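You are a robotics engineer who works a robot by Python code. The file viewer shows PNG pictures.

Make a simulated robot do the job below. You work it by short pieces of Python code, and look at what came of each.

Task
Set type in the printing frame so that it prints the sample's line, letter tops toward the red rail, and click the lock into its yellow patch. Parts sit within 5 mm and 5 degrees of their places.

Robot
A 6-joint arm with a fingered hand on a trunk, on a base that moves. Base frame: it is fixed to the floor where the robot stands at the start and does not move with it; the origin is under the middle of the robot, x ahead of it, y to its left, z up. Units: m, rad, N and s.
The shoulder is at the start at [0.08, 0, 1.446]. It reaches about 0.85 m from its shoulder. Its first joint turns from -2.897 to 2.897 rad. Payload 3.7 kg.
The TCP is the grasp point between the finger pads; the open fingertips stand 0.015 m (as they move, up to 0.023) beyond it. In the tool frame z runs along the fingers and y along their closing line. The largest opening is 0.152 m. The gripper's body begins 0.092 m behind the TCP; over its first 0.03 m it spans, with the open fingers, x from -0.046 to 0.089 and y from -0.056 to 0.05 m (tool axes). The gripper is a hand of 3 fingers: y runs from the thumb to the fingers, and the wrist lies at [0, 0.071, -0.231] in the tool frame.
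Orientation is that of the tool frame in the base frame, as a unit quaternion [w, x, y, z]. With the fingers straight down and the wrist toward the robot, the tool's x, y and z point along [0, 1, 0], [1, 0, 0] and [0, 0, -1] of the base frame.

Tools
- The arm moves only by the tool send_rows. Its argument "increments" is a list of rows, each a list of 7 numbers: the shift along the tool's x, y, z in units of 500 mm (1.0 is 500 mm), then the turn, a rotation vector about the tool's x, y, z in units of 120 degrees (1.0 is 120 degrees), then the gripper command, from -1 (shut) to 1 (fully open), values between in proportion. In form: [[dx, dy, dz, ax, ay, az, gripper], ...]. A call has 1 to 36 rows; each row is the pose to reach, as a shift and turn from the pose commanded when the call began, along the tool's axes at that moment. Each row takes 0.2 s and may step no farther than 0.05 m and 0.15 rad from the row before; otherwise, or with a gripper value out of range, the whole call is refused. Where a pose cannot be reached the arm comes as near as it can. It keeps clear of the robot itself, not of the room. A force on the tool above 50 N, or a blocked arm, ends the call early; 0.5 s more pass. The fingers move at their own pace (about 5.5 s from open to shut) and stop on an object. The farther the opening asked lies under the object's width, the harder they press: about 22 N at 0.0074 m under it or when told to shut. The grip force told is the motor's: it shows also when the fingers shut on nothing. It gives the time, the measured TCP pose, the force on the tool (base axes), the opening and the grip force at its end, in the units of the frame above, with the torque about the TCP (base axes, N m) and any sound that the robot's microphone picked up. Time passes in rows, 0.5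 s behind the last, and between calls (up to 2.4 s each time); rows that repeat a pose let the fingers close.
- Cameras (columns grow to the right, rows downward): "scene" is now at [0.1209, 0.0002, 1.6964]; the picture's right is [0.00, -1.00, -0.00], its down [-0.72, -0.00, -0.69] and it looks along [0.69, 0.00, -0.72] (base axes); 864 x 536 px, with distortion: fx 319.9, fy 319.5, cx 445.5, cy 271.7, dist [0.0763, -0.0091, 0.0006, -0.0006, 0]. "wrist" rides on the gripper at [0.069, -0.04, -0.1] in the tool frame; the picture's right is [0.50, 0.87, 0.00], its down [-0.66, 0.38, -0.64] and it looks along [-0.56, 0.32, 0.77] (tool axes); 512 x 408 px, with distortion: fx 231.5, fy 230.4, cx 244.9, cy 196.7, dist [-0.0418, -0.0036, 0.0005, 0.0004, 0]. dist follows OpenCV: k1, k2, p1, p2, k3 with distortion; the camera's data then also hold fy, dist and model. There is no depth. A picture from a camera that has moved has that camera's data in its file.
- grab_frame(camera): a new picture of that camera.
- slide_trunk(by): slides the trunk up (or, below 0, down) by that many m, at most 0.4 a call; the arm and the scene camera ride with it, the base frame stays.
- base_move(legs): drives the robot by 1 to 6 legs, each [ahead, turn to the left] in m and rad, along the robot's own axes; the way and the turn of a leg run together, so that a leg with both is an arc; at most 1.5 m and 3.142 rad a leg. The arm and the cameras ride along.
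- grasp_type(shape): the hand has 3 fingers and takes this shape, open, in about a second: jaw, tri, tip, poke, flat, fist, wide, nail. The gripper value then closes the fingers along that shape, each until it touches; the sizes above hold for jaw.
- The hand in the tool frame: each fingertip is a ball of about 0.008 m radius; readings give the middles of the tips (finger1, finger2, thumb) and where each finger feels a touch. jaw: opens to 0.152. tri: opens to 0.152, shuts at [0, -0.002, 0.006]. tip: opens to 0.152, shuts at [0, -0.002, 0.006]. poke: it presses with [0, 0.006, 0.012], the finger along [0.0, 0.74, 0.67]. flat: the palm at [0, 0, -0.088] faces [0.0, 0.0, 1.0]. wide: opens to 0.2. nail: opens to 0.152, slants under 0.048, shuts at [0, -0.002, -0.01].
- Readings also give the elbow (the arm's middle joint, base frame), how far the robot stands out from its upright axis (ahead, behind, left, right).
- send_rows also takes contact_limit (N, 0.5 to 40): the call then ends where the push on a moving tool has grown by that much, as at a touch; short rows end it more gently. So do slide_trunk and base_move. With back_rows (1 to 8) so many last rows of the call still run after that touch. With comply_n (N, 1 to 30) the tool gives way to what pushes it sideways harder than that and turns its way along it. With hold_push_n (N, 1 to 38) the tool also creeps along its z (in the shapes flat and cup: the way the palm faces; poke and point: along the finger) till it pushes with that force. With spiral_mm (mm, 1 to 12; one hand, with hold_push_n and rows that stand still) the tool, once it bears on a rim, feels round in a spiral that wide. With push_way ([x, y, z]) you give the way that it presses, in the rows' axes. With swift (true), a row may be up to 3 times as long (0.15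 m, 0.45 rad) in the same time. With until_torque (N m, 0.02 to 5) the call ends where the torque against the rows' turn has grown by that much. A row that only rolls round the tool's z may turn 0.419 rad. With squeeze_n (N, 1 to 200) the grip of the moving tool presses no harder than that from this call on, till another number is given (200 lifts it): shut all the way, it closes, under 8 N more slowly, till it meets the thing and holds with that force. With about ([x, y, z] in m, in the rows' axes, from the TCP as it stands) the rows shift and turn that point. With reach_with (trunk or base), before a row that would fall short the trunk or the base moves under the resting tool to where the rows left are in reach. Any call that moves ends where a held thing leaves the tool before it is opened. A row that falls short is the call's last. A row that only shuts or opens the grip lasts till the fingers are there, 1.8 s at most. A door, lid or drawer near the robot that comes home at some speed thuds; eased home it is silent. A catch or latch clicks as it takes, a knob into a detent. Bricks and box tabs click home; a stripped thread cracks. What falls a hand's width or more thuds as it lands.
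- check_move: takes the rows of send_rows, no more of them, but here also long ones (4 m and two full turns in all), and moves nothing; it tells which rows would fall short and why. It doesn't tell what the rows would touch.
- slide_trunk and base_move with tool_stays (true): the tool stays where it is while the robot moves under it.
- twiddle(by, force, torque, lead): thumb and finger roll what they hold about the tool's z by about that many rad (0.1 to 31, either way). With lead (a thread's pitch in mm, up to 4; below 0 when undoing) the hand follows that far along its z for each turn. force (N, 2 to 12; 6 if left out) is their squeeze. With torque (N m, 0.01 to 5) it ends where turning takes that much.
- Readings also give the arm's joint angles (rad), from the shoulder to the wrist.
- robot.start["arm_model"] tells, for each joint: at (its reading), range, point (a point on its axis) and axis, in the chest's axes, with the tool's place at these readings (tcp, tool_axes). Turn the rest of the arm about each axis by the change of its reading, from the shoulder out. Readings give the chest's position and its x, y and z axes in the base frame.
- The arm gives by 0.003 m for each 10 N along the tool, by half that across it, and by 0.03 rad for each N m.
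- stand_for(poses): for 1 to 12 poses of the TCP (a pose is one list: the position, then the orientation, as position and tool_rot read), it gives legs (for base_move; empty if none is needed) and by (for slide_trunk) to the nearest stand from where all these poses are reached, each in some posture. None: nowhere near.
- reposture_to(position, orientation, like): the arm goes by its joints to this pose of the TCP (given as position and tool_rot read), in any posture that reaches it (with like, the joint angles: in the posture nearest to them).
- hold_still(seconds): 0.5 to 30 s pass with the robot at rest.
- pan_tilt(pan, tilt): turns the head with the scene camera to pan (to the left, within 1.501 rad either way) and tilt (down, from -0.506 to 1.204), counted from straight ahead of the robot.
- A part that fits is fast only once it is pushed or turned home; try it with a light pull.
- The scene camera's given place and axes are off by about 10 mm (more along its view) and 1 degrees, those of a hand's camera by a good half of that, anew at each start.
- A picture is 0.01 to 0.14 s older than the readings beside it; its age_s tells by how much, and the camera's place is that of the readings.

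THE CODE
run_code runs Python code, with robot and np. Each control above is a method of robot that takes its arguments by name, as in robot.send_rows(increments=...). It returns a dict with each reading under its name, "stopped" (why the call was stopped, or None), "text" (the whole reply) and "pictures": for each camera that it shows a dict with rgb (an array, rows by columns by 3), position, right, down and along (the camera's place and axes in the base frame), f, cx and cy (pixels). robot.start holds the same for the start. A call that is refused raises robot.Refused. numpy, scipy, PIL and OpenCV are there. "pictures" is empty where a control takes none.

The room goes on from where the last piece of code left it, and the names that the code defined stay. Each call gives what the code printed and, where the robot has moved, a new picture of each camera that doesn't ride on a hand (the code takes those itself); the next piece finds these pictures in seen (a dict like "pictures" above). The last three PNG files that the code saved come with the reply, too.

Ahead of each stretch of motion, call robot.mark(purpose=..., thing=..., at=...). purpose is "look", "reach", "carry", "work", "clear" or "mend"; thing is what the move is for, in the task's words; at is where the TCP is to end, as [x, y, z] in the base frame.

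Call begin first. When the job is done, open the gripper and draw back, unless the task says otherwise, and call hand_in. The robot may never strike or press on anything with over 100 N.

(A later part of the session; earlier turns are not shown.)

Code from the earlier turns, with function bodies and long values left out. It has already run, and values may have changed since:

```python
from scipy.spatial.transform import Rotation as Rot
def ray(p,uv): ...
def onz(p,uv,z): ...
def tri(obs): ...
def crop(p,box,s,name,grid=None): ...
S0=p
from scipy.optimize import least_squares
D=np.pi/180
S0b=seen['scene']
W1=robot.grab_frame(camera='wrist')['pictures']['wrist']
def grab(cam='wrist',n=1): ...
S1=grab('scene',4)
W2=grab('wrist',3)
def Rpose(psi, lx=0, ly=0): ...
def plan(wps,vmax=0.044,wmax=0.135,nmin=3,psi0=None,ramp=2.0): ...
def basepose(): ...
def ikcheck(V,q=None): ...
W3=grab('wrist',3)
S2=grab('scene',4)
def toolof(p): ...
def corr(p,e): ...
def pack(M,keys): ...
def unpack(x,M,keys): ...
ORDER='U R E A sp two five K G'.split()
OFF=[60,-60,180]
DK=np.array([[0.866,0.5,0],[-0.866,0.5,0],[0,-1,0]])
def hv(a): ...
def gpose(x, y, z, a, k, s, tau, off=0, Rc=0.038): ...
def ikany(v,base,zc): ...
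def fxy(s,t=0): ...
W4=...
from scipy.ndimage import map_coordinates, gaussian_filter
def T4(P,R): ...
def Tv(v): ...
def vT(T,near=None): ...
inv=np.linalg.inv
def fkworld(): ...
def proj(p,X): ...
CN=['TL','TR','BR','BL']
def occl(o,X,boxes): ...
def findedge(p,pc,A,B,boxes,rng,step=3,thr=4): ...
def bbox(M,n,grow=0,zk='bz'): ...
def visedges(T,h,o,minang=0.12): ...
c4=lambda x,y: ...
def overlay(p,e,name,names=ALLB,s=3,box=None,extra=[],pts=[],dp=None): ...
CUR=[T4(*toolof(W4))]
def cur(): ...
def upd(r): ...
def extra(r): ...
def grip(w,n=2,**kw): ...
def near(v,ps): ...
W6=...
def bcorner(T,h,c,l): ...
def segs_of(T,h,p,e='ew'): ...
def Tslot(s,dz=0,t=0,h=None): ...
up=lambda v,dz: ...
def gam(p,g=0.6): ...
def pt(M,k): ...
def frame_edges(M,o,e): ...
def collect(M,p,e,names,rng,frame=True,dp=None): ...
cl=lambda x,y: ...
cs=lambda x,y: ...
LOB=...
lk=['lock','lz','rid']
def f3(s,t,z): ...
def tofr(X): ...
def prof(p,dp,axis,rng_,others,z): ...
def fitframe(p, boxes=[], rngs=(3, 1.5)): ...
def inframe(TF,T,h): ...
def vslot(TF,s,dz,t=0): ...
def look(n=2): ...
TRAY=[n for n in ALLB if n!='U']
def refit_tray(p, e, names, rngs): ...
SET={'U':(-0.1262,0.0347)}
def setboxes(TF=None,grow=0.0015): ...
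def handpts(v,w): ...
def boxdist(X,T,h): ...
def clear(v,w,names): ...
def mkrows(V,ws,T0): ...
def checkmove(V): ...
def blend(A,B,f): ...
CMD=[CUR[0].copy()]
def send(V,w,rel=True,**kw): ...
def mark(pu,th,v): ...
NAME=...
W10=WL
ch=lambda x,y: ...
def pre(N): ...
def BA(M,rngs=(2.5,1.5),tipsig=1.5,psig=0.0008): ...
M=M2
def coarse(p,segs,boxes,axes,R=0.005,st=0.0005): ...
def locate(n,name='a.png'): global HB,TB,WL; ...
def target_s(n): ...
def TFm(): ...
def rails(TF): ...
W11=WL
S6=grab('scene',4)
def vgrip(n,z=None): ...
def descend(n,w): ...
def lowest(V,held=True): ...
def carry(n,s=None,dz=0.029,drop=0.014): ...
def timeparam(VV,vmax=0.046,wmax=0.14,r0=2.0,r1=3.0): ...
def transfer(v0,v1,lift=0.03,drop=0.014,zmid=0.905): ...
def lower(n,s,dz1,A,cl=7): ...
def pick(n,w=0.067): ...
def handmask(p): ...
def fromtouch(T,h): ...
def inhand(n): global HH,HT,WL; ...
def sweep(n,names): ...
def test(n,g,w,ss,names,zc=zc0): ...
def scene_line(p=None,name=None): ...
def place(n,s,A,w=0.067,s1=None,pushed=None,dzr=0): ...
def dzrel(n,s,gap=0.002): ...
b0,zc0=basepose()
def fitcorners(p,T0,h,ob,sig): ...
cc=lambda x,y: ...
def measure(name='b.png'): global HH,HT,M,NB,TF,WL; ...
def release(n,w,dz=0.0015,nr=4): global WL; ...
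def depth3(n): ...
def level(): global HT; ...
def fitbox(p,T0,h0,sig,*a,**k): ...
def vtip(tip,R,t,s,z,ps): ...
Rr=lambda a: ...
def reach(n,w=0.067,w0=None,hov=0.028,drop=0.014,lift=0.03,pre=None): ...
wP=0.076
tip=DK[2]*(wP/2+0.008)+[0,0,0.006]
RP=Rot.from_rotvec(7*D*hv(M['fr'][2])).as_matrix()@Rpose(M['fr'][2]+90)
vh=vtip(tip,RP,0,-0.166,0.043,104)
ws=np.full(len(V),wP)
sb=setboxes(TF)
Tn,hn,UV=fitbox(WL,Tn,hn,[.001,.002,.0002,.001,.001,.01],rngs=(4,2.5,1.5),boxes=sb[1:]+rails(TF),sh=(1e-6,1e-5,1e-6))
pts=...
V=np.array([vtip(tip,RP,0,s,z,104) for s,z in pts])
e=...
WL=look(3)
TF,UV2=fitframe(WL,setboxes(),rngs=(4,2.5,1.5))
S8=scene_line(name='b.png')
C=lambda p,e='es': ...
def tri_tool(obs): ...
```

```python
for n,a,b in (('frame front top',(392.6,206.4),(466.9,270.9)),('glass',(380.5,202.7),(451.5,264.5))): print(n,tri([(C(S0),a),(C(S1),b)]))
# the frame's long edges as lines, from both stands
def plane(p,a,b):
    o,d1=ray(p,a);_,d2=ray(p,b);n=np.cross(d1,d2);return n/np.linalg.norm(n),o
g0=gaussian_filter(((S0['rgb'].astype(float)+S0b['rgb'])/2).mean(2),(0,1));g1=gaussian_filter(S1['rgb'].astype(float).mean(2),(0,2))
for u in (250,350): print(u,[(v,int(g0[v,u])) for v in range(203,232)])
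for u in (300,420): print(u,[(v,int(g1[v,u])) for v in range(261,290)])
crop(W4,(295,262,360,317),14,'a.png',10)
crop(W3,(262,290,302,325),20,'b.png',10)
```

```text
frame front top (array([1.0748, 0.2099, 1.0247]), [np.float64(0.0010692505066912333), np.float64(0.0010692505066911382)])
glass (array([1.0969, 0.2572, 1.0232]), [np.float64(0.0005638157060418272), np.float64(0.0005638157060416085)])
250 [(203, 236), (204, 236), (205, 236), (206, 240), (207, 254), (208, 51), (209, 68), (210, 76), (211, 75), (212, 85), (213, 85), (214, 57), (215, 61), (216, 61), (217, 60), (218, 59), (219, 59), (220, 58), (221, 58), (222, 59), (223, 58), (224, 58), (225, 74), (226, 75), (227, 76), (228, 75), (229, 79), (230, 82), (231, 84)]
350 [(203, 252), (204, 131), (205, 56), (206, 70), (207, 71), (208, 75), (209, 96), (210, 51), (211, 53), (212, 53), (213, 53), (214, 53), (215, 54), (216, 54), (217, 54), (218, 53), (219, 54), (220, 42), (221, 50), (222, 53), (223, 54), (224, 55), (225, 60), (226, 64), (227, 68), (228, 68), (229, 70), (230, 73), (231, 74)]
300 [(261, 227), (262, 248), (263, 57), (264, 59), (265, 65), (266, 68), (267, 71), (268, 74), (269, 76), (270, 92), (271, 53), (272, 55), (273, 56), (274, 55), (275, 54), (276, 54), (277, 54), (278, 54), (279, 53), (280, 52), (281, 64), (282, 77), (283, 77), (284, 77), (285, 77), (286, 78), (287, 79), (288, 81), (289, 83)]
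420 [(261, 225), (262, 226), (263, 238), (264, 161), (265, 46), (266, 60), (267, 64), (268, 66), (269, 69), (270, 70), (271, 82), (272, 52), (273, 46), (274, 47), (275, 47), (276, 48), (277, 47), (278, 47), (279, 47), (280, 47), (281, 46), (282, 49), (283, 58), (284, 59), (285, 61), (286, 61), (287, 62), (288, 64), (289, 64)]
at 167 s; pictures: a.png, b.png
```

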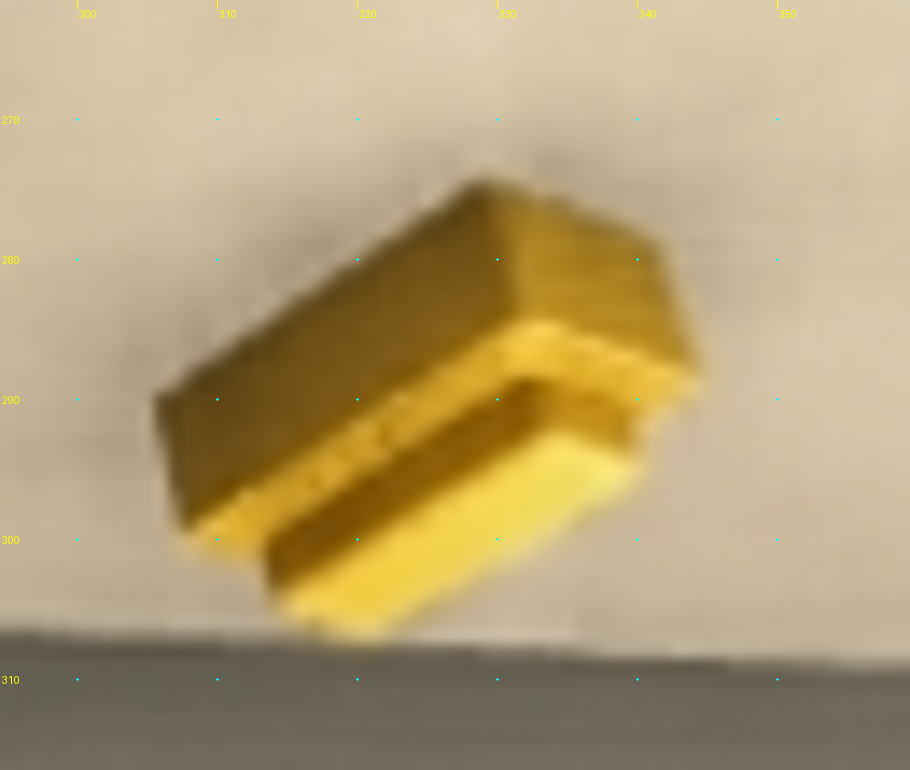

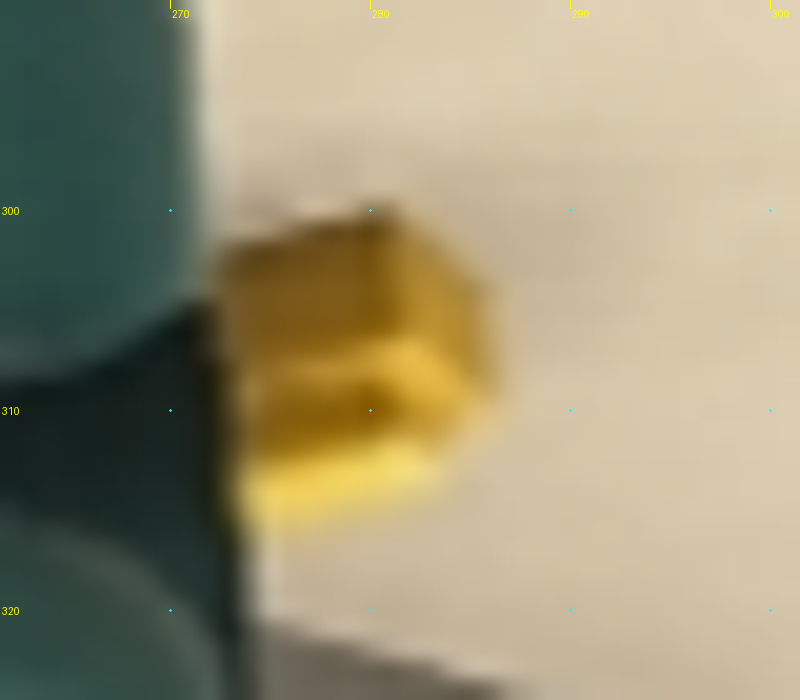

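```python
c5=lambda x,y:(295+x/14-.5,262+y/14-.5)
LOB2=LOB+[(W4,'ew',{('lock','BR',0):c5(485,175),('lock','BL',0):c5(656,241),('lock','TR',0):c5(151,400),('lock','TR',1):c5(178,537),('lock','BR',1):c5(527,313),('lock','BL',1):c5(706,375),('rid','BR',1):c5(530,372),('rid','BR',2):c5(548,428),('rid','BL',2):c5(645,462),('rid','TR',1):c5(260,548),('rid','TR',2):c5(272,608),('rid','TL',2):c5(372,645)})]
LOB2[0]=(corr(W6,M['d6']),)+LOB2[0][1:];LOB2[2]=(corr(W4,M['d4']),)+LOB2[2][1:]
s=least_squares(lambda x:np.r_[np.concatenate([(proj(corr(p,M[e]),[pt(unpack(x,M,lk),k) for k in ob])-np.array(list(ob.values()))).ravel()/.5 for p,e,ob in LOB2]),(x[5]-0.820)/0.001],pack(M,lk),x_scale='jac');M=unpack(s.x,M,lk)
print({k:M[k] for k in lk},np.abs(s.fun).max())
WN=hv(6.3);WP=np.array([1.0748,0.2099,0])
def bodypts(v,w):
    T=Tv(v);X=[handpts(v,w)[:,:4]];loc=[[0.077,-0.046,-0.115,0.024],[0.06,-0.035,-0.13,0.015]]
    for z in (-0.10,-0.12,-0.14):
        loc+=[[0.045*np.cos(a),0.045*np.sin(a),z,0.012] for a in np.arange(12)*30*D]
    loc+=[[0,0.005,-0.155,0.05],[0,0.026,-0.177,0.048],[0,0.05,-0.205,0.05],[0,0.071,-0.231,0.065]]
    loc=np.array(loc);X.append(np.c_[loc[:,:3]@T[:3,:3].T+T[:3,3],loc[:,3]]);return np.concatenate(X)
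Rw=Rot.from_euler('z',6.3*D).as_matrix()
OBST=dict(win=(T4(WP+0.1*WN+0.5*hv(96.3)+[0,0,1.3],Rw),np.array([0.1,0.5,0.34])),wall=(T4(WP+0.128*WN+[0,0,1],Rw),np.array([0.1,2,1])),
  card=(T4([0.972,0.098,0.931],Rw@Rot.from_euler('y',24.7*D).as_matrix()),np.array([0.006,0.202,0.126])),stand=(T4([1.0,0.101,0.86],Rw),np.array([0.055,0.202,0.04])),leg=(T4([1.035,0.105,0.93],Rw),np.array([0.02,0.202,0.11])))
def roomclear(v,w): X=bodypts(v,w);return {k:int(boxdist(X,*b).min()*1e3) for k,b in OBST.items()}
for k in range(3):
    for s_ in (1,-1):
        for tau in (0,20,35):
            v=gpose(*M['lock'][:2],0.832,M['lock'][2],k,s_,tau,0,0.0355);wr=(Tv(v)@[0,0.071,-0.231,1])[:3];print(k,s_,tau,'yaw %d'%(v[3]%360),roomclear(v,0.067),wr.round(3))
```

```text
{'lock': array([  0.9913,   0.4094, -16.3938,   0.0229,   0.0505]), 'lz': array([0.8181, 0.833 , 0.8405]), 'rid': array([0.0394, 0.0122])} 1.9831423702923985
0 1 0 yaw 13 {'win': -81, 'wall': -53, 'card': 69, 'stand': 61, 'leg': 60} [1.065 0.443 1.07 ]
0 1 20 yaw 13 {'win': -48, 'wall': -20, 'card': 7, 'stand': 39, 'leg': 0} [1.041 0.362 1.074]
0 1 35 yaw 13 {'win': -24, 'wall': 3, 'card': -43, 'stand': 13, 'leg': -47} [1.024 0.303 1.058]
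0 -1 0 yaw 193 {'win': -10, 'wall': 16, 'card': 33, 'stand': 18, 'leg': 2} [0.917 0.376 1.07 ]
0 -1 20 yaw 193 {'win': -28, 'wall': 0, 'card': 48, 'stand': 40, 'leg': 41} [0.941 0.457 1.074]
0 -1 35 yaw 193 {'win': -31, 'wall': -14, 'card': 67, 'stand': 51, 'leg': 52} [0.958 0.516 1.058]
1 1 0 yaw 133 {'win': -2, 'wall': 25, 'card': 15, 'stand': 42, 'leg': 17} [0.947 0.478 1.07 ]
1 1 20 yaw 133 {'win': 15, 'wall': 38, 'card': -14, 'stand': -1, 'leg': 7} [0.923 0.397 1.074]
1 1 35 yaw 133 {'win': 28, 'wall': 42, 'card': -13, 'stand': -33, 'leg': -6} [0.906 0.338 1.058]
1 -1 0 yaw 313 {'win': -40, 'wall': -12, 'card': -12, 'stand': 18, 'leg': -20} [1.035 0.341 1.07 ]
1 -1 20 yaw 313 {'win': -72, 'wall': -44, 'card': 48, 'stand': 40, 'leg': 41} [1.059 0.422 1.074]
1 -1 35 yaw 313 {'win': -96, 'wall': -68, 'card': 67, 'stand': 51, 'leg': 52} [1.076 0.481 1.058]
2 1 0 yaw 253 {'win': -23, 'wall': -30, 'card': -2, 'stand': 61, 'leg': 0} [0.976 0.358 1.07 ]
2 1 20 yaw 253 {'win': -32, 'wall': -12, 'card': -28, 'stand': 39, 'leg': -24} [0.954 0.283 1.037]
2 1 35 yaw 253 {'win': -27, 'wall': 0, 'card': -43, 'stand': 13, 'leg': -14} [0.94  0.237 0.996]
2 -1 0 yaw 73 {'win': -24, 'wall': 3, 'card': 33, 'stand': 18, 'leg': 24} [1.006 0.46  1.07 ]
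2 -1 20 yaw 73 {'win': -54, 'wall': -26, 'card': 48, 'stand': 40, 'leg': 41} [1.028 0.535 1.037]
2 -1 35 yaw 73 {'win': -73, 'wall': -45, 'card': 67, 'stand': 51, 'leg': 52} [1.042 0.582 0.996]
at 167 s; pictures: none, as the robot has not moved
```

```python
crop(gam(W1),(310,0,512,120),6,'a.png',10)
for z in (0.15,0.2,0.25,0.3): print(z,[onz(C(W1,'ew'),uv,z).round(3)[:2] for uv in ((464,28),(481,39.5),(337,40),(385,103),(490,45))])
for uv in ((229,335),(304,335)):
    o,d=ray(C(W10,'ew'),uv);print(uv,[(o+d*(x-o[0])/d[0]).round(3) for x in (0.3,0.25,0.2)])
o,d=ray(C(S1),(420,282.3));print('frame underside',o+d*((WP-o)@WN)/(d@WN))
for dx in (0.14,0.16,0.18):
  for dzc in (0,-0.02,-0.04,-0.06):
    b=(b0[0]+dx*np.cos(b0[2]),b0[1]+dx*np.sin(b0[2]),b0[2]);f=lambda v:(lambda q,e:'j4 %.2f j6 %.2f%s'%(q[3],q[5],'' if e<1e-3 else ' FAIL'))(*ikany(v,b,zc0+dzc))
    print(dx,dzc,[f(gpose(*M['lock'][:2],0.832+z,M['lock'][2],1,1,4,0,0.0355)) for z in (0,0.03)],[f(gpose(*fxy(-0.1445),0.852+z,M['fr'][2],1,-1,2,0,0.0355)) for z in (0,0.025)])
```

```text
0.15 [array([-0.103,  0.185]), array([-0.126,  0.269]), array([ 0.19, -0.14]), array([0.225, 0.18 ]), array([-0.14 ,  0.314])]
0.2 [array([-0.082,  0.151]), array([-0.104,  0.232]), array([ 0.195, -0.156]), array([0.229, 0.147]), array([-0.117,  0.274])]
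0.25 [array([-0.061,  0.118]), array([-0.081,  0.194]), array([ 0.201, -0.171]), array([0.232, 0.114]), array([-0.094,  0.234])]
0.3 [array([-0.04 ,  0.085]), array([-0.059,  0.156]), array([ 0.206, -0.187]), array([0.236, 0.082]), array([-0.071,  0.194])]
(229, 335) [array([0.3  , 0.335, 0.74 ]), array([0.25 , 0.317, 0.719]), array([0.2  , 0.299, 0.697])]
(304, 335) [array([0.3  , 0.123, 0.726]), array([0.25 , 0.086, 0.703]), array([0.2  , 0.049, 0.68 ])]
frame underside [1.0596 0.3478 0.9719]
0.14 0 ['j4 0.24 j6 -0.96 FAIL', 'j4 0.40 j6 -1.08'] ['j4 0.67 j6 -1.81', 'j4 0.86 j6 -1.94']
0.14 -0.02 ['j4 0.24 j6 -1.00 FAIL', 'j4 0.66 j6 -1.22'] ['j4 0.83 j6 -1.92', 'j4 0.94 j6 -2.01 FAIL']
0.14 -0.04 ['j4 0.56 j6 -1.16', 'j4 0.82 j6 -1.31'] ['j4 0.95 j6 -2.01', 'j4 0.91 j6 -2.01 FAIL']
0.14 -0.06 ['j4 0.75 j6 -1.26', 'j4 0.93 j6 -1.38'] ['j4 0.92 j6 -2.01 FAIL', 'j4 0.85 j6 -2.01 FAIL']
0.16 0 ['j4 0.24 j6 -0.98 FAIL', 'j4 0.70 j6 -1.21'] ['j4 0.78 j6 -1.84', 'j4 0.95 j6 -1.96']
0.16 -0.02 ['j4 0.60 j6 -1.16', 'j4 0.85 j6 -1.30'] ['j4 0.92 j6 -1.94', 'j4 1.00 j6 -2.01 FAIL']
0.16 -0.04 ['j4 0.78 j6 -1.26', 'j4 0.97 j6 -1.37'] ['j4 1.01 j6 -2.01 FAIL', 'j4 0.98 j6 -2.01 FAIL']
0.16 -0.06 ['j4 0.91 j6 -1.34', 'j4 1.07 j6 -1.44'] ['j4 0.99 j6 -2.01 FAIL', 'j4 0.95 j6 -2.01 FAIL']
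0.18 0 ['j4 0.62 j6 -1.14', 'j4 0.87 j6 -1.28'] ['j4 0.86 j6 -1.86', 'j4 1.01 j6 -1.97']
0.18 -0.02 ['j4 0.80 j6 -1.24', 'j4 0.99 j6 -1.36'] ['j4 0.99 j6 -1.95', 'j4 1.07 j6 -2.01 FAIL']
0.18 -0.04 ['j4 0.94 j6 -1.32', 'j4 1.09 j6 -1.43'] ['j4 1.07 j6 -2.01 FAIL', 'j4 1.06 j6 -2.01 FAIL']
0.18 -0.06 ['j4 1.05 j6 -1.40', 'j4 1.18 j6 -1.49'] ['j4 1.06 j6 -2.01 FAIL', 'j4 1.05 j6 -2.01 FAIL']
at 167 s; pictures: a.png
```

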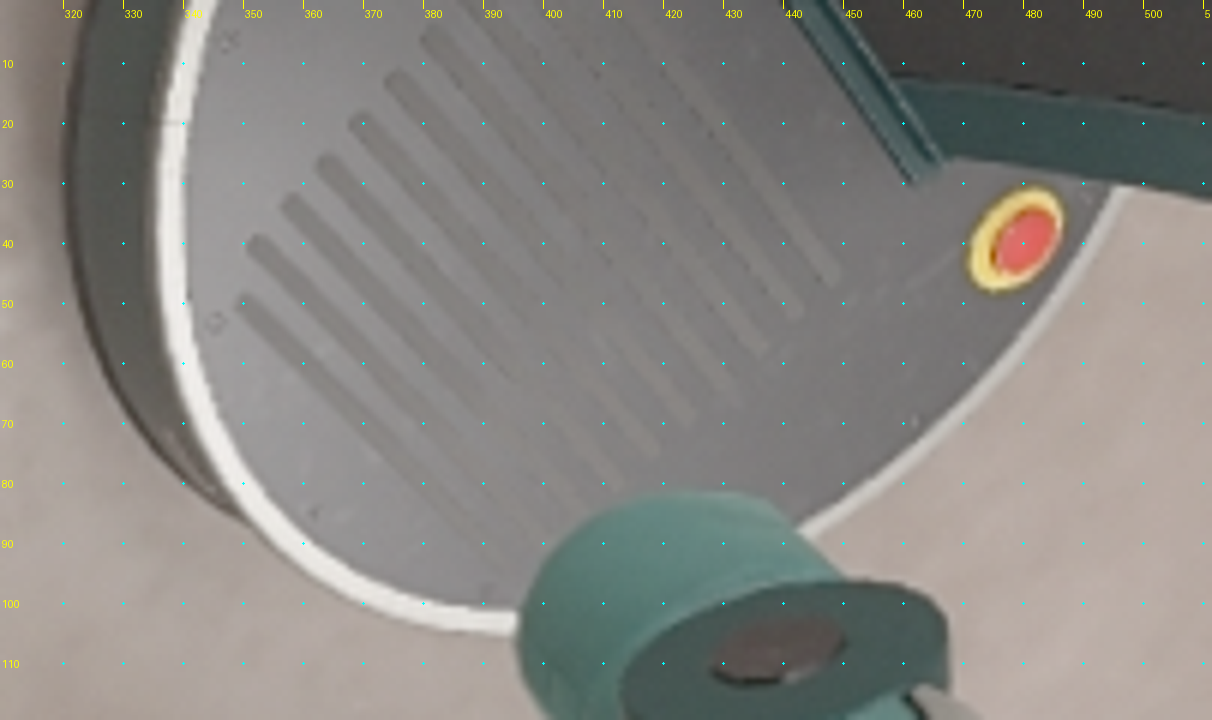

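```python
NAME['lock']='lock'
vL=near(gpose(*M['lock'][:2],0.832,M['lock'][2],1,1,4,0,0.0355),133)
v1=vL.copy();v1[:3]=[0.73,0.425,0.89]
v0=vT(CMD[0],104);v0[:3]+=0.003*hv(-76)+[0,0,0.001]
V=np.r_[[v0],transfer(v0,v1,lift=0.032,drop=0.001,zmid=0.90)];print(lowest(V,False).round(3));assert checkmove(V)
ws=np.full(len(V),0.067);ws[:3]=wP
mark('reach','lock',vL);r=send(V,ws,rel=False);assert not r['stopped']
S9=scene_line(name='b.png')
r=upd(robot.base_move(legs=[[0.18,0.0]]));print(r['text']);CMD[0]=CUR[0].copy();b0,zc0=basepose()
W20=look(3);S10=grab('scene',4)
def locksegs(M): return [(pt(M,(o,CN[i],l)),pt(M,(o,CN[i-1],l))) for o,l in (('lock',0),('lock',1),('rid',1),('rid',2)) for i in range(4)]
overlay(W20,'ew','a.png',names=TRAY,extra=locksegs(M)+[(np.array([0.8964,0.2917,0.82]),np.array([0.9981,0.3016,1.0438]))])
```

```text
rows 15 lean [0. 0. 0. 0. 0. 0. 0. 0. 0.] ik err 0.0000 margins [2.12 1.17 0.83 2.2  0.43 0.61] max dq 0.14 yaw 103>133
[0.842 0.853 0.875 0.877 0.878 0.879 0.879 0.88  0.879 0.879 0.878 0.877 0.876 0.874 0.873 0.872]
   every row is in reach
t 170.8 pos [0.7278, 0.4229, 0.8896] err mm/deg [ 0.4 -1.8 -0.8 -0.2 -0.1  0.1] F [0.5, -0.3, -0.9] w 0.0679 ff 0.1 stop None {}
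  red rail ends [-173.8, 172.8]
  wood [-144.0, 155.6]
t: 172.5
position: [0.903, 0.437, 0.8902]
tool_rot: [0.021, -0.367, 0.929, 0.027]
ft_force: [-0.6, -0.9, 0.5]
torque: [0.02, -0.03, -0.01]
gripper_width: 0.0679
finger_force: 0.1
shape: jaw
fingertips: [[0.0358, 0.0212, 0.0054], [-0.0373, 0.021, 0.0062], [0.0002, -0.0421, 0.006]]
joint angles: [-0.654, 0.283, 0.0, 1.342, -0.66, -1.567, -1.569]
elbow: [0.6602, 0.2977, 1.1435]
trunk travel left (down, up): [-0.822, 0.018]
robot x, y, heading: [0.4872, 0.2003, 0.096]
stands out: [0.492, 0.268, 0.304, 0.304]
chest position: [0.4842, 0.1987, 1.4608]
chest axes: [[0.9954, 0.096, 0.0033], [-0.096, 0.9954, -0.0001], [-0.0033, -0.0003, 1.0]]
head pan, tilt: [0.005, 0.806]
at 172 s; pictures: scene, b.png, a.png
```

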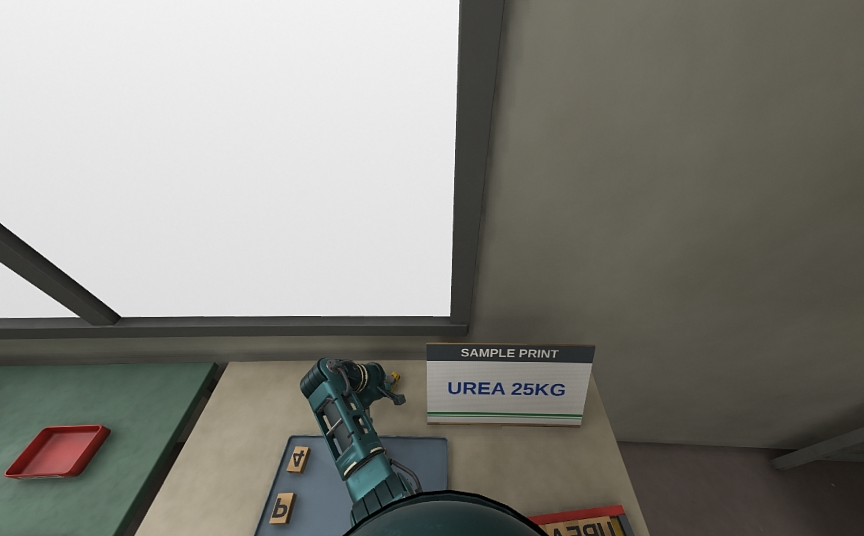

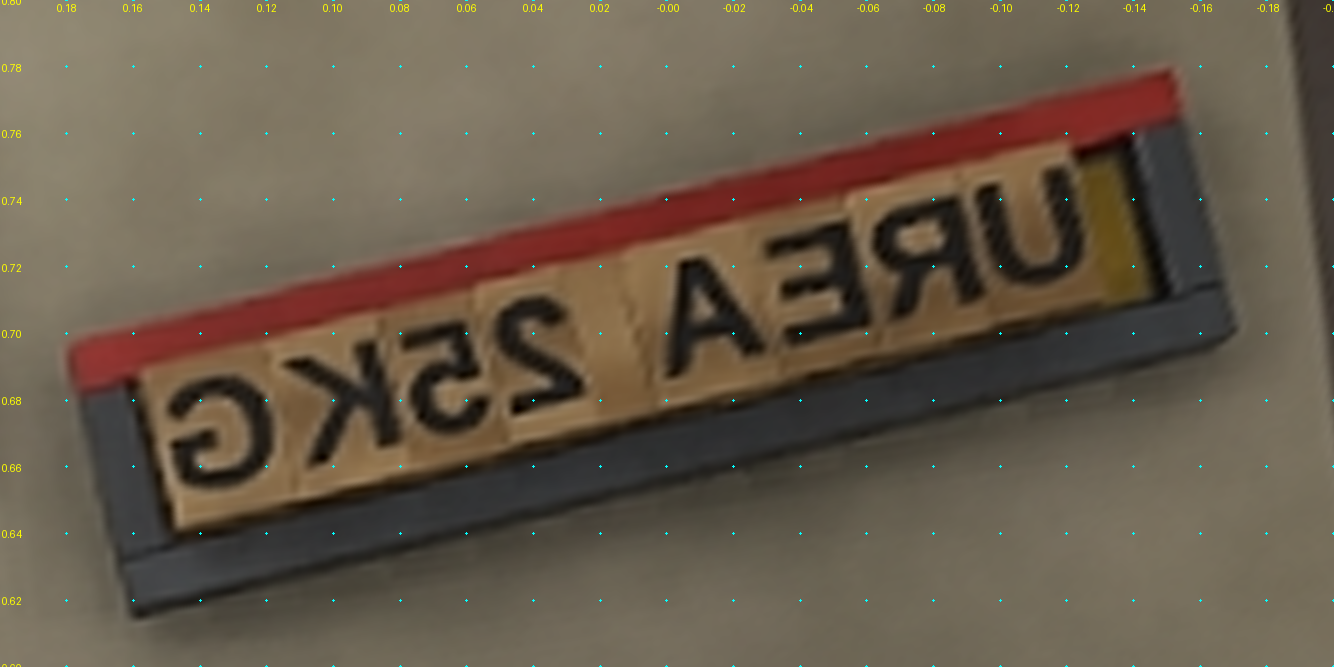

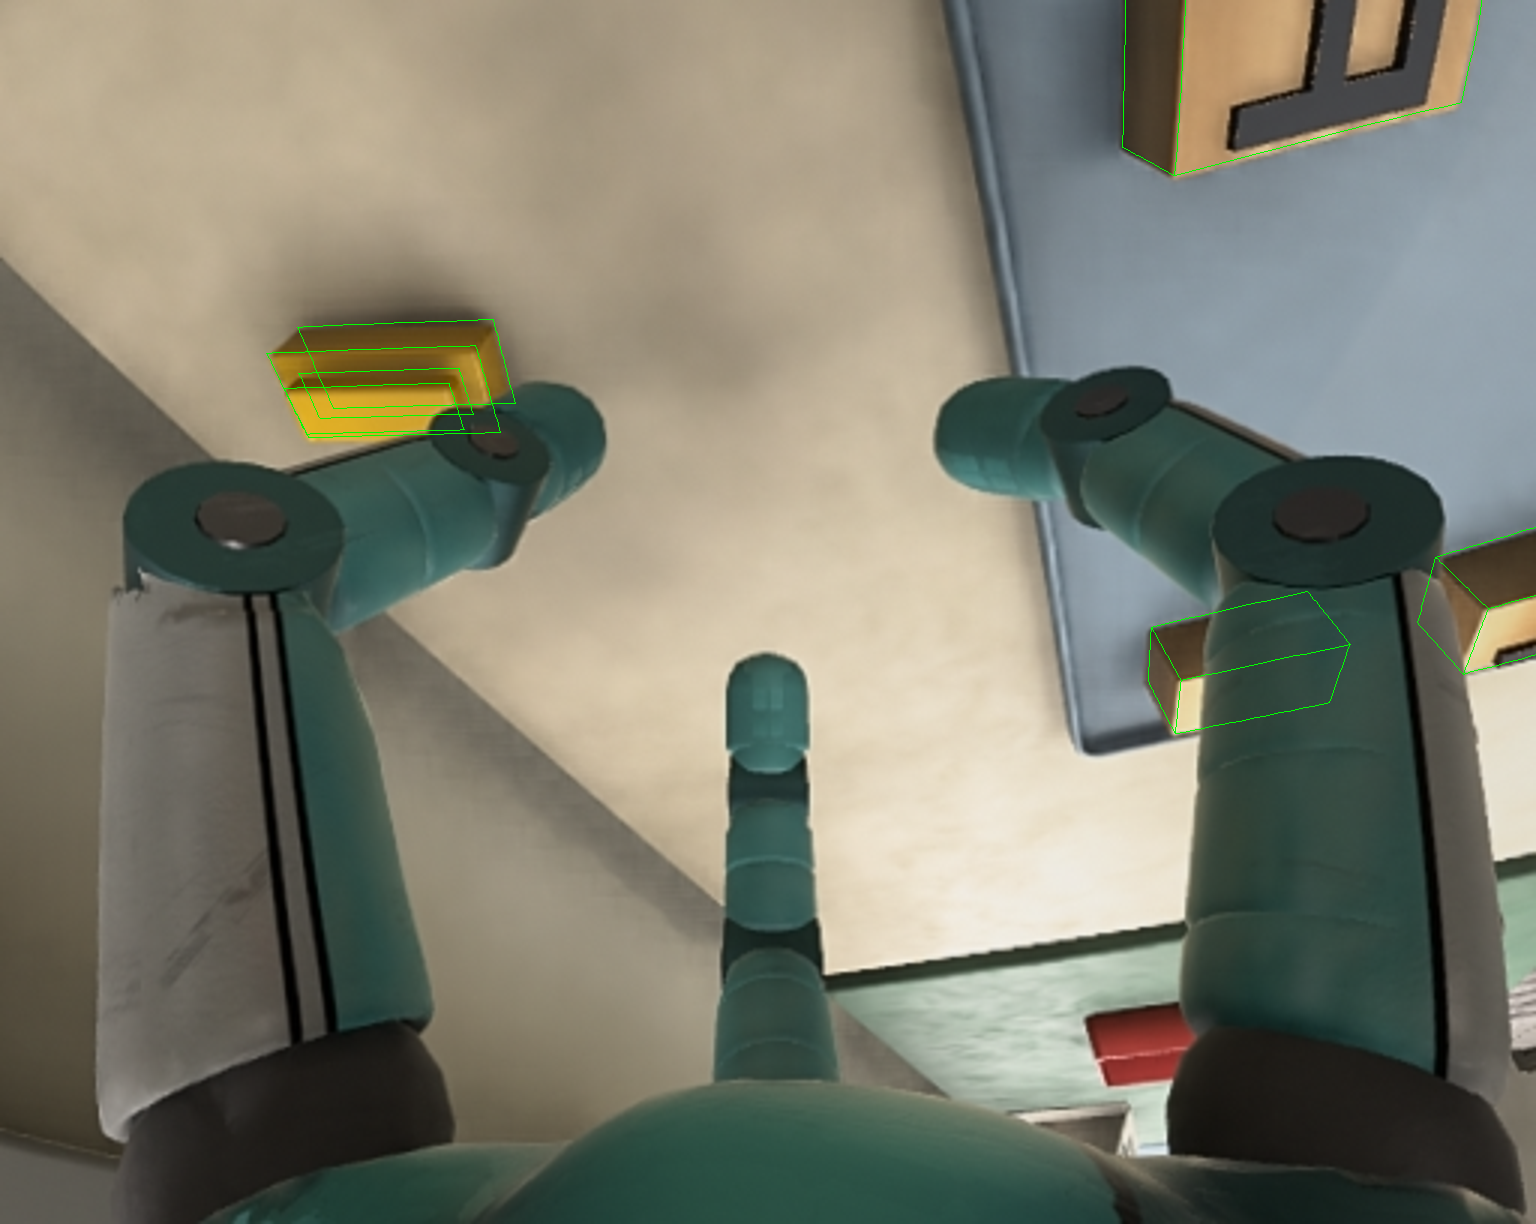

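```python
print(M['lock'],M['lz'],M['rid']); print(vT(CUR[0]), vT(CMD[0]))
```

```text
[  0.9913   0.4094 -16.3938   0.0229   0.0505] [0.8181 0.833  0.8405] [0.0394 0.0122]
[  0.905    0.4388   0.8914 133.1588   3.8374  -1.1918] [  0.905    0.4388   0.8914 133.1588   3.8374  -1.1918]
at 172 s; pictures: none, as the robot has not moved
```

```python
W21=look(3)
print(vT(CUR[0]))
overlay(W21,'ew','w21.png',names=[],extra=locksegs(M),s=2)
S11=grab('scene',3)
overlay(S11,'es','s11.png',names=[],extra=locksegs(M),s=2)
print(OBST)
```

```text
[  0.905    0.4388   0.8914 133.1588   3.8374  -1.1918]
{'win': (array([[ 0.994 , -0.1097,  0.    ,  1.1193],
       [ 0.1097,  0.994 ,  0.    ,  0.7179],
       [ 0.    ,  0.    ,  1.    ,  1.3   ],
       [ 0.    ,  0.    ,  0.    ,  1.    ]]), array([0.1 , 0.5 , 0.34])), 'wall': (array([[ 0.994 , -0.1097,  0.    ,  1.202 ],
       [ 0.1097,  0.994 ,  0.    ,  0.2239],
       [ 0.    ,  0.    ,  1.    ,  1.    ],
       [ 0.    ,  0.    ,  0.    ,  1.    ]]), array([0.1, 2. , 1. ])), 'card': (array([[ 0.903 , -0.1097,  0.4153,  0.972 ],
       [ 0.0997,  0.994 ,  0.0459,  0.098 ],
       [-0.4179,  0.    ,  0.9085,  0.931 ],
       [ 0.    ,  0.    ,  0.    ,  1.    ]]), array([0.006, 0.202, 0.126])), 'stand': (array([[ 0.994 , -0.1097,  0.    ,  1.    ],
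       [ 0.1097,  0.994 ,  0.    ,  0.101 ],
       [ 0.    ,  0.    ,  1.    ,  0.86  ],
       [ 0.    ,  0.    ,  0.    ,  1.    ]]), array([0.055, 0.202, 0.04 ])), 'leg': (array([[ 0.994 , -0.1097,  0.    ,  1.035 ],
       [ 0.1097,  0.994 ,  0.    ,  0.105 ],
       [ 0.    ,  0.    ,  1.    ,  0.93  ],
       [ 0.    ,  0.    ,  0.    ,  1.    ]]), array([0.02 , 0.202, 0.11 ]))}
at 172 s; pictures: w21.png, s11.png
```

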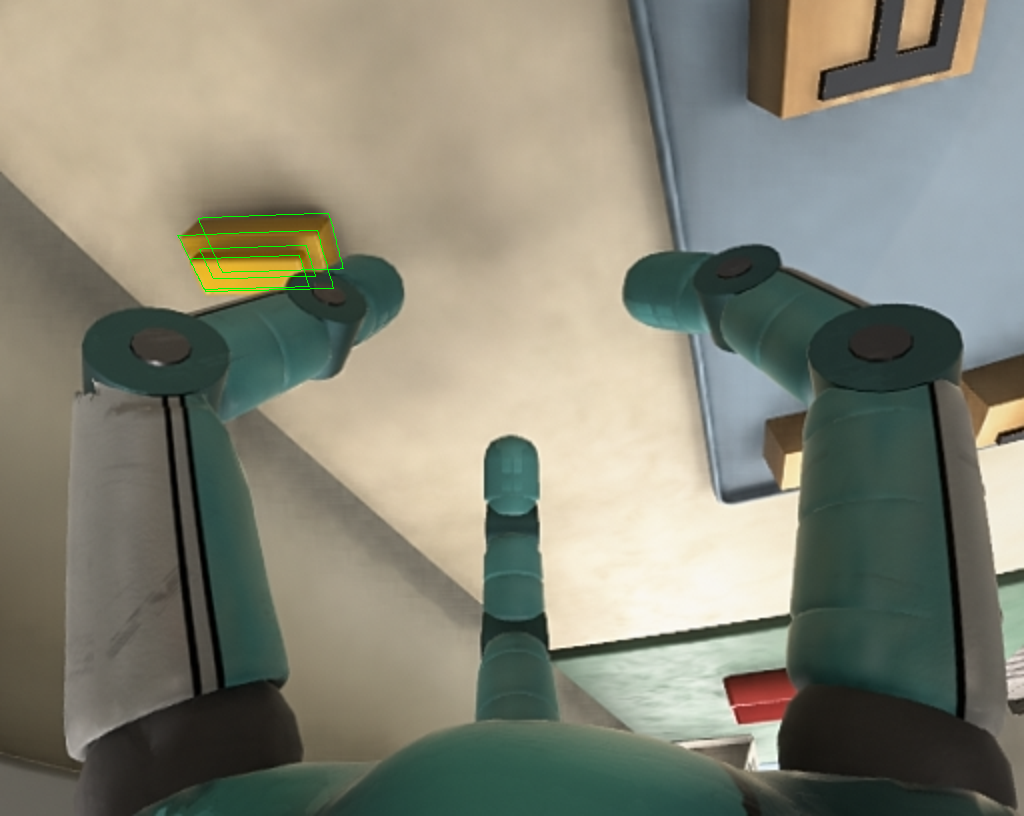

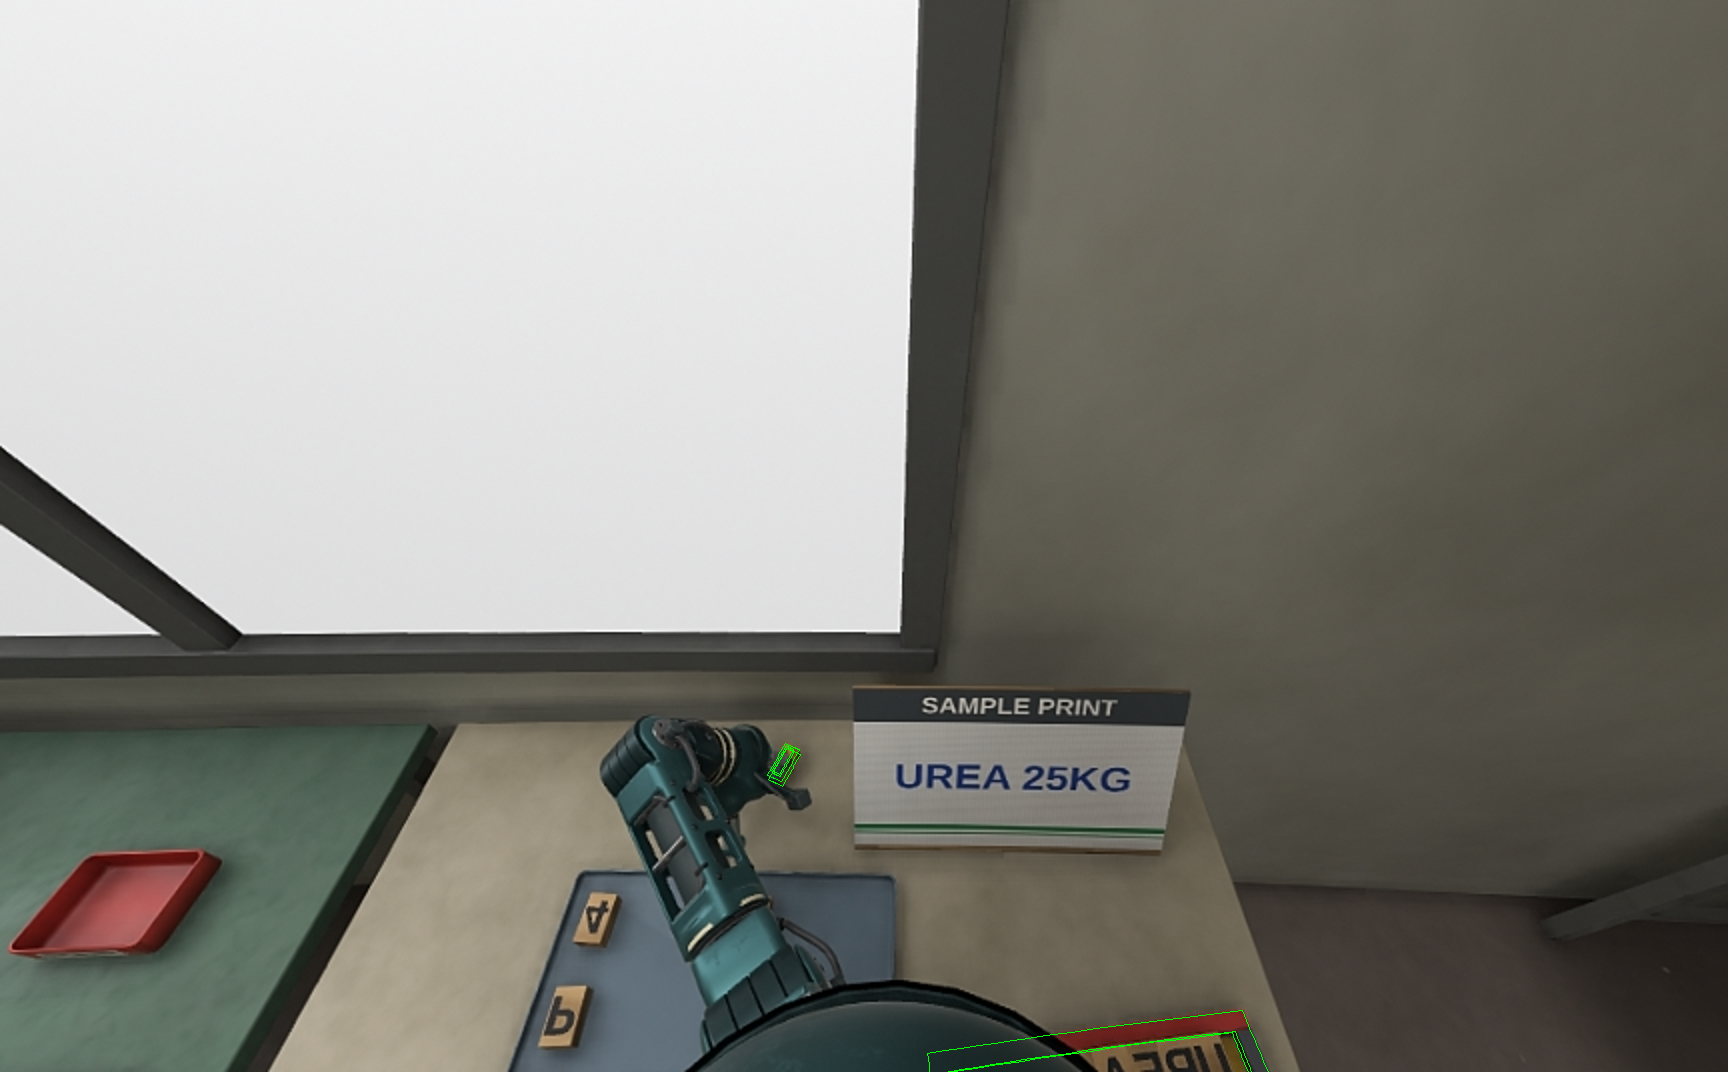

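```python
crop(gam(W21,0.8),(80,90,200,160),9,'c1.png',grid=10)
overlay(gam(W21,0.8),'ew','c2.png',names=[],extra=locksegs(M),s=9,box=(80,90,200,160))
print(vL, roomclear(vL,0.068))
print(CN,OFF,DK)
```

```text
[  0.9961   0.4259   0.8402 133.6062   3.8374  -1.129 ] {'win': 1, 'wall': 28, 'card': 7, 'stand': 33, 'leg': 12}
['TL', 'TR', 'BR', 'BL'] [60, -60, 180] [[ 0.866  0.5    0.   ]
 [-0.866  0.5    0.   ]
 [ 0.    -1.     0.   ]]
at 172 s; pictures: c1.png, c2.png
```

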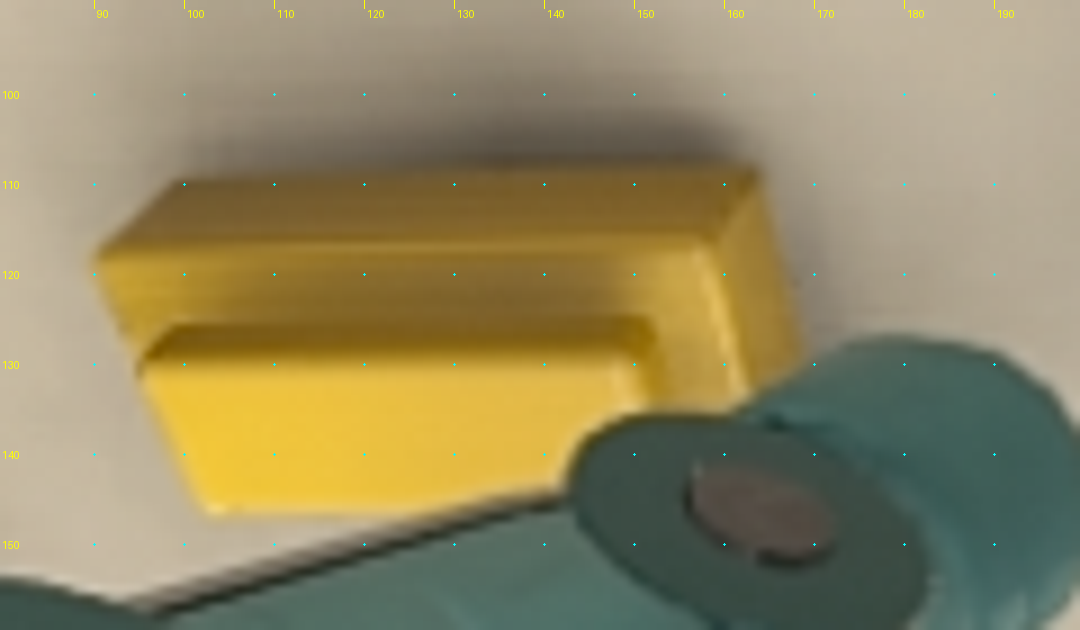

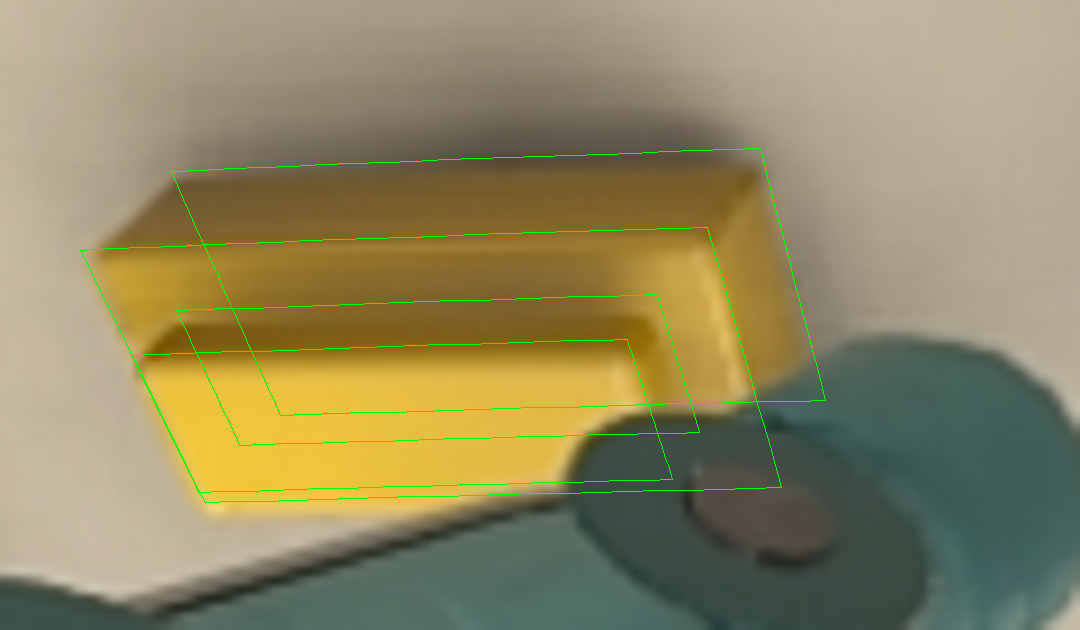

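```python
pc=corr(W21,M['ew'])
for o,l in (('lock',0),('lock',1),('rid',1),('rid',2)):
    print(o,l,{c:proj(pc,[pt(M,(o,c,l))])[0].round(1).tolist() for c in CN})
print(M['fz'],M['bz'],M['L'],M['fd'],M['pa'],M['ch'])
```

```text
lock 0 {'TL': [110.7, 135.7], 'TR': [98.5, 108.5], 'BR': [164.0, 106.0], 'BL': [171.2, 134.0]}
lock 1 {'TL': [102.3, 145.4], 'TR': [88.5, 117.3], 'BR': [158.1, 114.7], 'BL': [166.4, 143.7]}
rid 1 {'TL': [106.2, 139.0], 'TR': [99.1, 124.0], 'BR': [152.5, 122.2], 'BL': [157.3, 137.6]}
rid 2 {'TL': [101.6, 144.2], 'TR': [94.1, 129.0], 'BR': [149.2, 127.2], 'BL': [154.3, 142.8]}
[0.8205 0.831  0.8411] [0.8222 0.8458] [0.0494] [0.0828 0.3462 0.0507 0.3142] [-0.1448  0.044   0.02  ] [0.0015 0.0013]
at 172 s; pictures: none, as the robot has not moved
```

```python
obL={('lock','TR',0):(99.0,109.5),('lock','BR',0):(163.8,107.6),('lock','TR',1):(89.7,118.0),('lock','BR',1):(158.2,116.0),('rid','TR',1):(99.0,125.6),('rid','BR',1):(152.2,124.6),('rid','TR',2):(94.4,129.9),('rid','BR',2):(149,129),('rid','TL',2):(102.3,147)}
def fitlock(obs,z0=0.8203,sz=0.0005,verbose=True):
    def mk(x):
        N=dict(M);N['lock']=x[:5];N['lz']=np.cumsum(x[5:8]);N['rid']=x[8:10];return N
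    x0=np.r_[M['lock'][:3],0.0235,0.0494,z0,0.015,0.0075,0.0394,0.0122];sg=np.array([.005,.005,3,.001,.0005,sz,.001,.001,.002,.002])
    f=lambda x:np.r_[np.concatenate([(proj(corr(p,M['ew']),[pt(mk(x),k) for k in ob])-np.array(list(ob.values()))).ravel() for p,ob in obs])/0.4,(x-x0)/sg]
    s=least_squares(f,x0,x_scale=sg);print(s.x.round(4),'res',(s.fun[:-10]*0.4).round(1));return mk(s.x)
NL=fitlock([(W21,obL)])
NL2=fitlock([(W21,obL)],sz=0.004)
overlay(gam(W21,0.8),'ew','c2.png',names=[],extra=locksegs(NL),s=9,box=(80,90,200,160))
```

```text
[  0.9907   0.4103 -17.0371   0.0242   0.0492   0.8203   0.0148   0.0074   0.0387   0.0132] res [-0.  -0.1 -0.1  0.1 -0.7  0.2 -0.4  0.5  0.4 -0.3  0.4 -0.6  0.   0.4  0.2  0.1  0.1 -0.2]
[  0.991    0.4104 -17.0436   0.0243   0.0493   0.8198   0.0149   0.0074   0.0388   0.0132] res [ 0.  -0.1 -0.1  0.1 -0.7  0.2 -0.4  0.5  0.4 -0.4  0.3 -0.6  0.   0.4  0.2  0.1  0.1 -0.2]
at 172 s; pictures: c2.png
```

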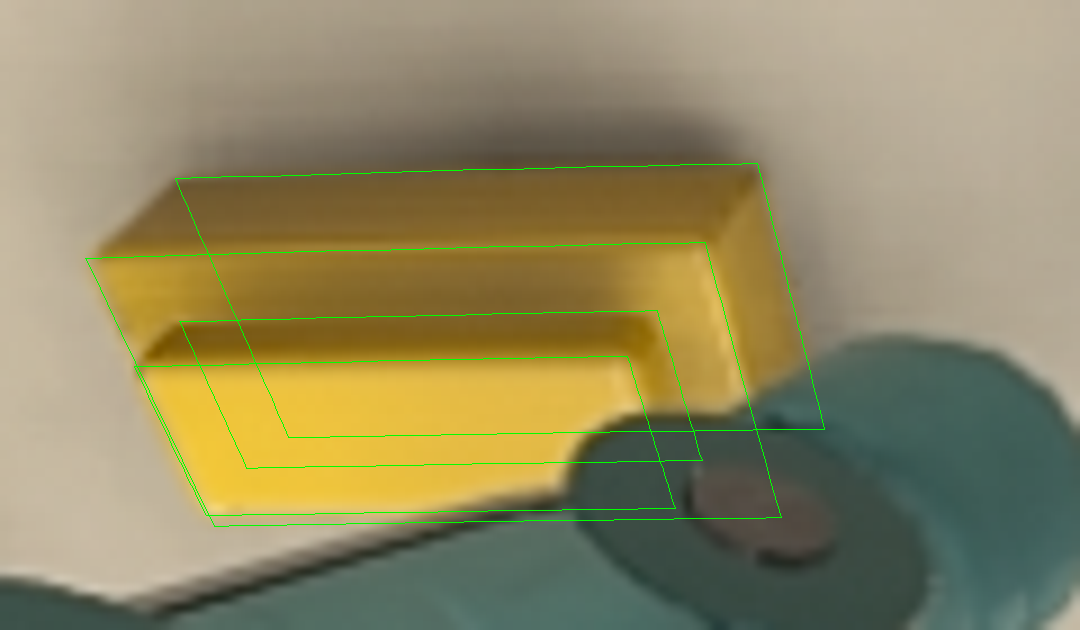

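```python
M['lock']=np.array([0.9907,0.4102,-17.0,0.0236,0.0493]);M['lz']=np.array([0.8203,0.8351,0.8425]);M['rid']=np.array([0.0388,0.013])
crop(gam(S11,0.6),(440,300,500,350),14,'c1.png',grid=5)
for nm,S in (('S0',S0),('S1',S1),('S11',S11)):
    pc=corr(S,M['es']);print(nm,pc['position'],[proj(pc,[np.r_[WP[:2],z]])[0].round(1) for z in (0.97,0.99,1.01,1.03)], proj(pc,[np.array([0.896,0.292,0.82]),np.array([0.998,0.302,1.044])]).round(1))
```

```text
S0 [0.1211 0.0023 1.7032] [array([394.5, 218.6]), array([393.9, 214.2]), array([393.3, 209.6]), array([392.7, 205. ])] [[370.  281. ]
 [361.6 214.1]]
S1 [0.4299 0.1963 1.7031] [array([465.6, 283.5]), array([466. , 279.1]), array([466.3, 274.5]), array([466.7, 269.9])] [[430.9 358. ]
 [431.2 283.3]]
S11 [0.6032 0.2131 1.7194] [array([465.7, 336.8]), array([466.1, 332.7]), array([466.5, 328.5]), array([466.9, 324.1])] [[426.6 423. ]
 [426.4 343.5]]
at 172 s; pictures: c1.png
```

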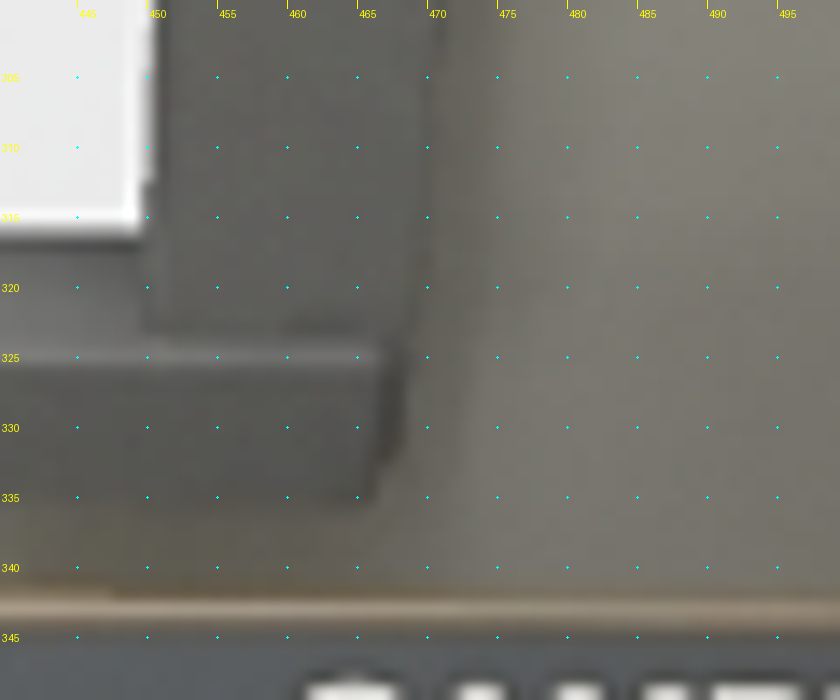

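```python
def lockboxes(M):
    R=Rot.from_euler('z',M['lock'][2]*D).as_matrix();z=M['lz']
    return [(T4(np.r_[M['lock'][:2],(z[0]+z[1])/2],R),np.array([M['lock'][4],M['lock'][3],z[1]-z[0]])/2),(T4(np.r_[M['lock'][:2],(z[2]+z[1])/2],R),np.r_[M['rid'],z[2]-z[1]]/2)]
def lockclear(v,w): X=handpts(v,w)[:,:4];return round(min(boxdist(X,*b).min() for b in lockboxes(M))*1e3,1)
vL=gpose(*M['lock'][:2],0.832,M['lock'][2],1,1,4,0,0.0355)
vH=up(vL,0.028);vH[:3]+=-0.016*hv(-17)
V=plan([vH],vmax=0.03)
for v in V: print(v.round(4),roomclear(v,0.068),lockclear(v,0.068))
print(ikcheck(np.r_[V,[vL]])[:2])
mark('reach','lock',vL)
r=send(V,0.068)
W22=look(2);print(vT(CUR[0]))
overlay(gam(W22,0.8),'ew','w22.png',names=[],extra=locksegs(M),s=2)
```

```text
[  0.9113   0.4382   0.8895 133.1455   3.8364  -1.1899] {'win': 83, 'wall': 111, 'card': 68, 'stand': 83, 'leg': 82} 39.4
[  0.9301   0.4363   0.8837 133.1058   3.8333  -1.1844] {'win': 65, 'wall': 93, 'card': 51, 'stand': 77, 'leg': 74} 24.9
[  0.9553   0.4338   0.876  133.0529   3.8293  -1.1769] {'win': 40, 'wall': 68, 'card': 29, 'stand': 70, 'leg': 50} 15.1
[  0.9741   0.432    0.8702 133.0132   3.8262  -1.1713] {'win': 21, 'wall': 49, 'card': 17, 'stand': 64, 'leg': 33} 9.2
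[  0.9804   0.4313   0.8682 133.       3.8252  -1.1695] {'win': 15, 'wall': 43, 'card': 14, 'stand': 61, 'leg': 28} 7.3
(np.float64(6.347422352507778e-09), array([2.2207, 1.4535, 0.5103, 2.1324, 0.4578, 1.43  ]))
t 173.9 pos [0.9806, 0.429, 0.8663] err mm/deg [ 3.8 -0.3 -2.5  0.1  0.   0.2] F [0.7, -0.2, 0.2] w 0.0679 ff 0.0 stop None {}
[  0.9842   0.431    0.8657 133.116    3.8727  -0.9358]
at 174 s; pictures: scene, w22.png
```

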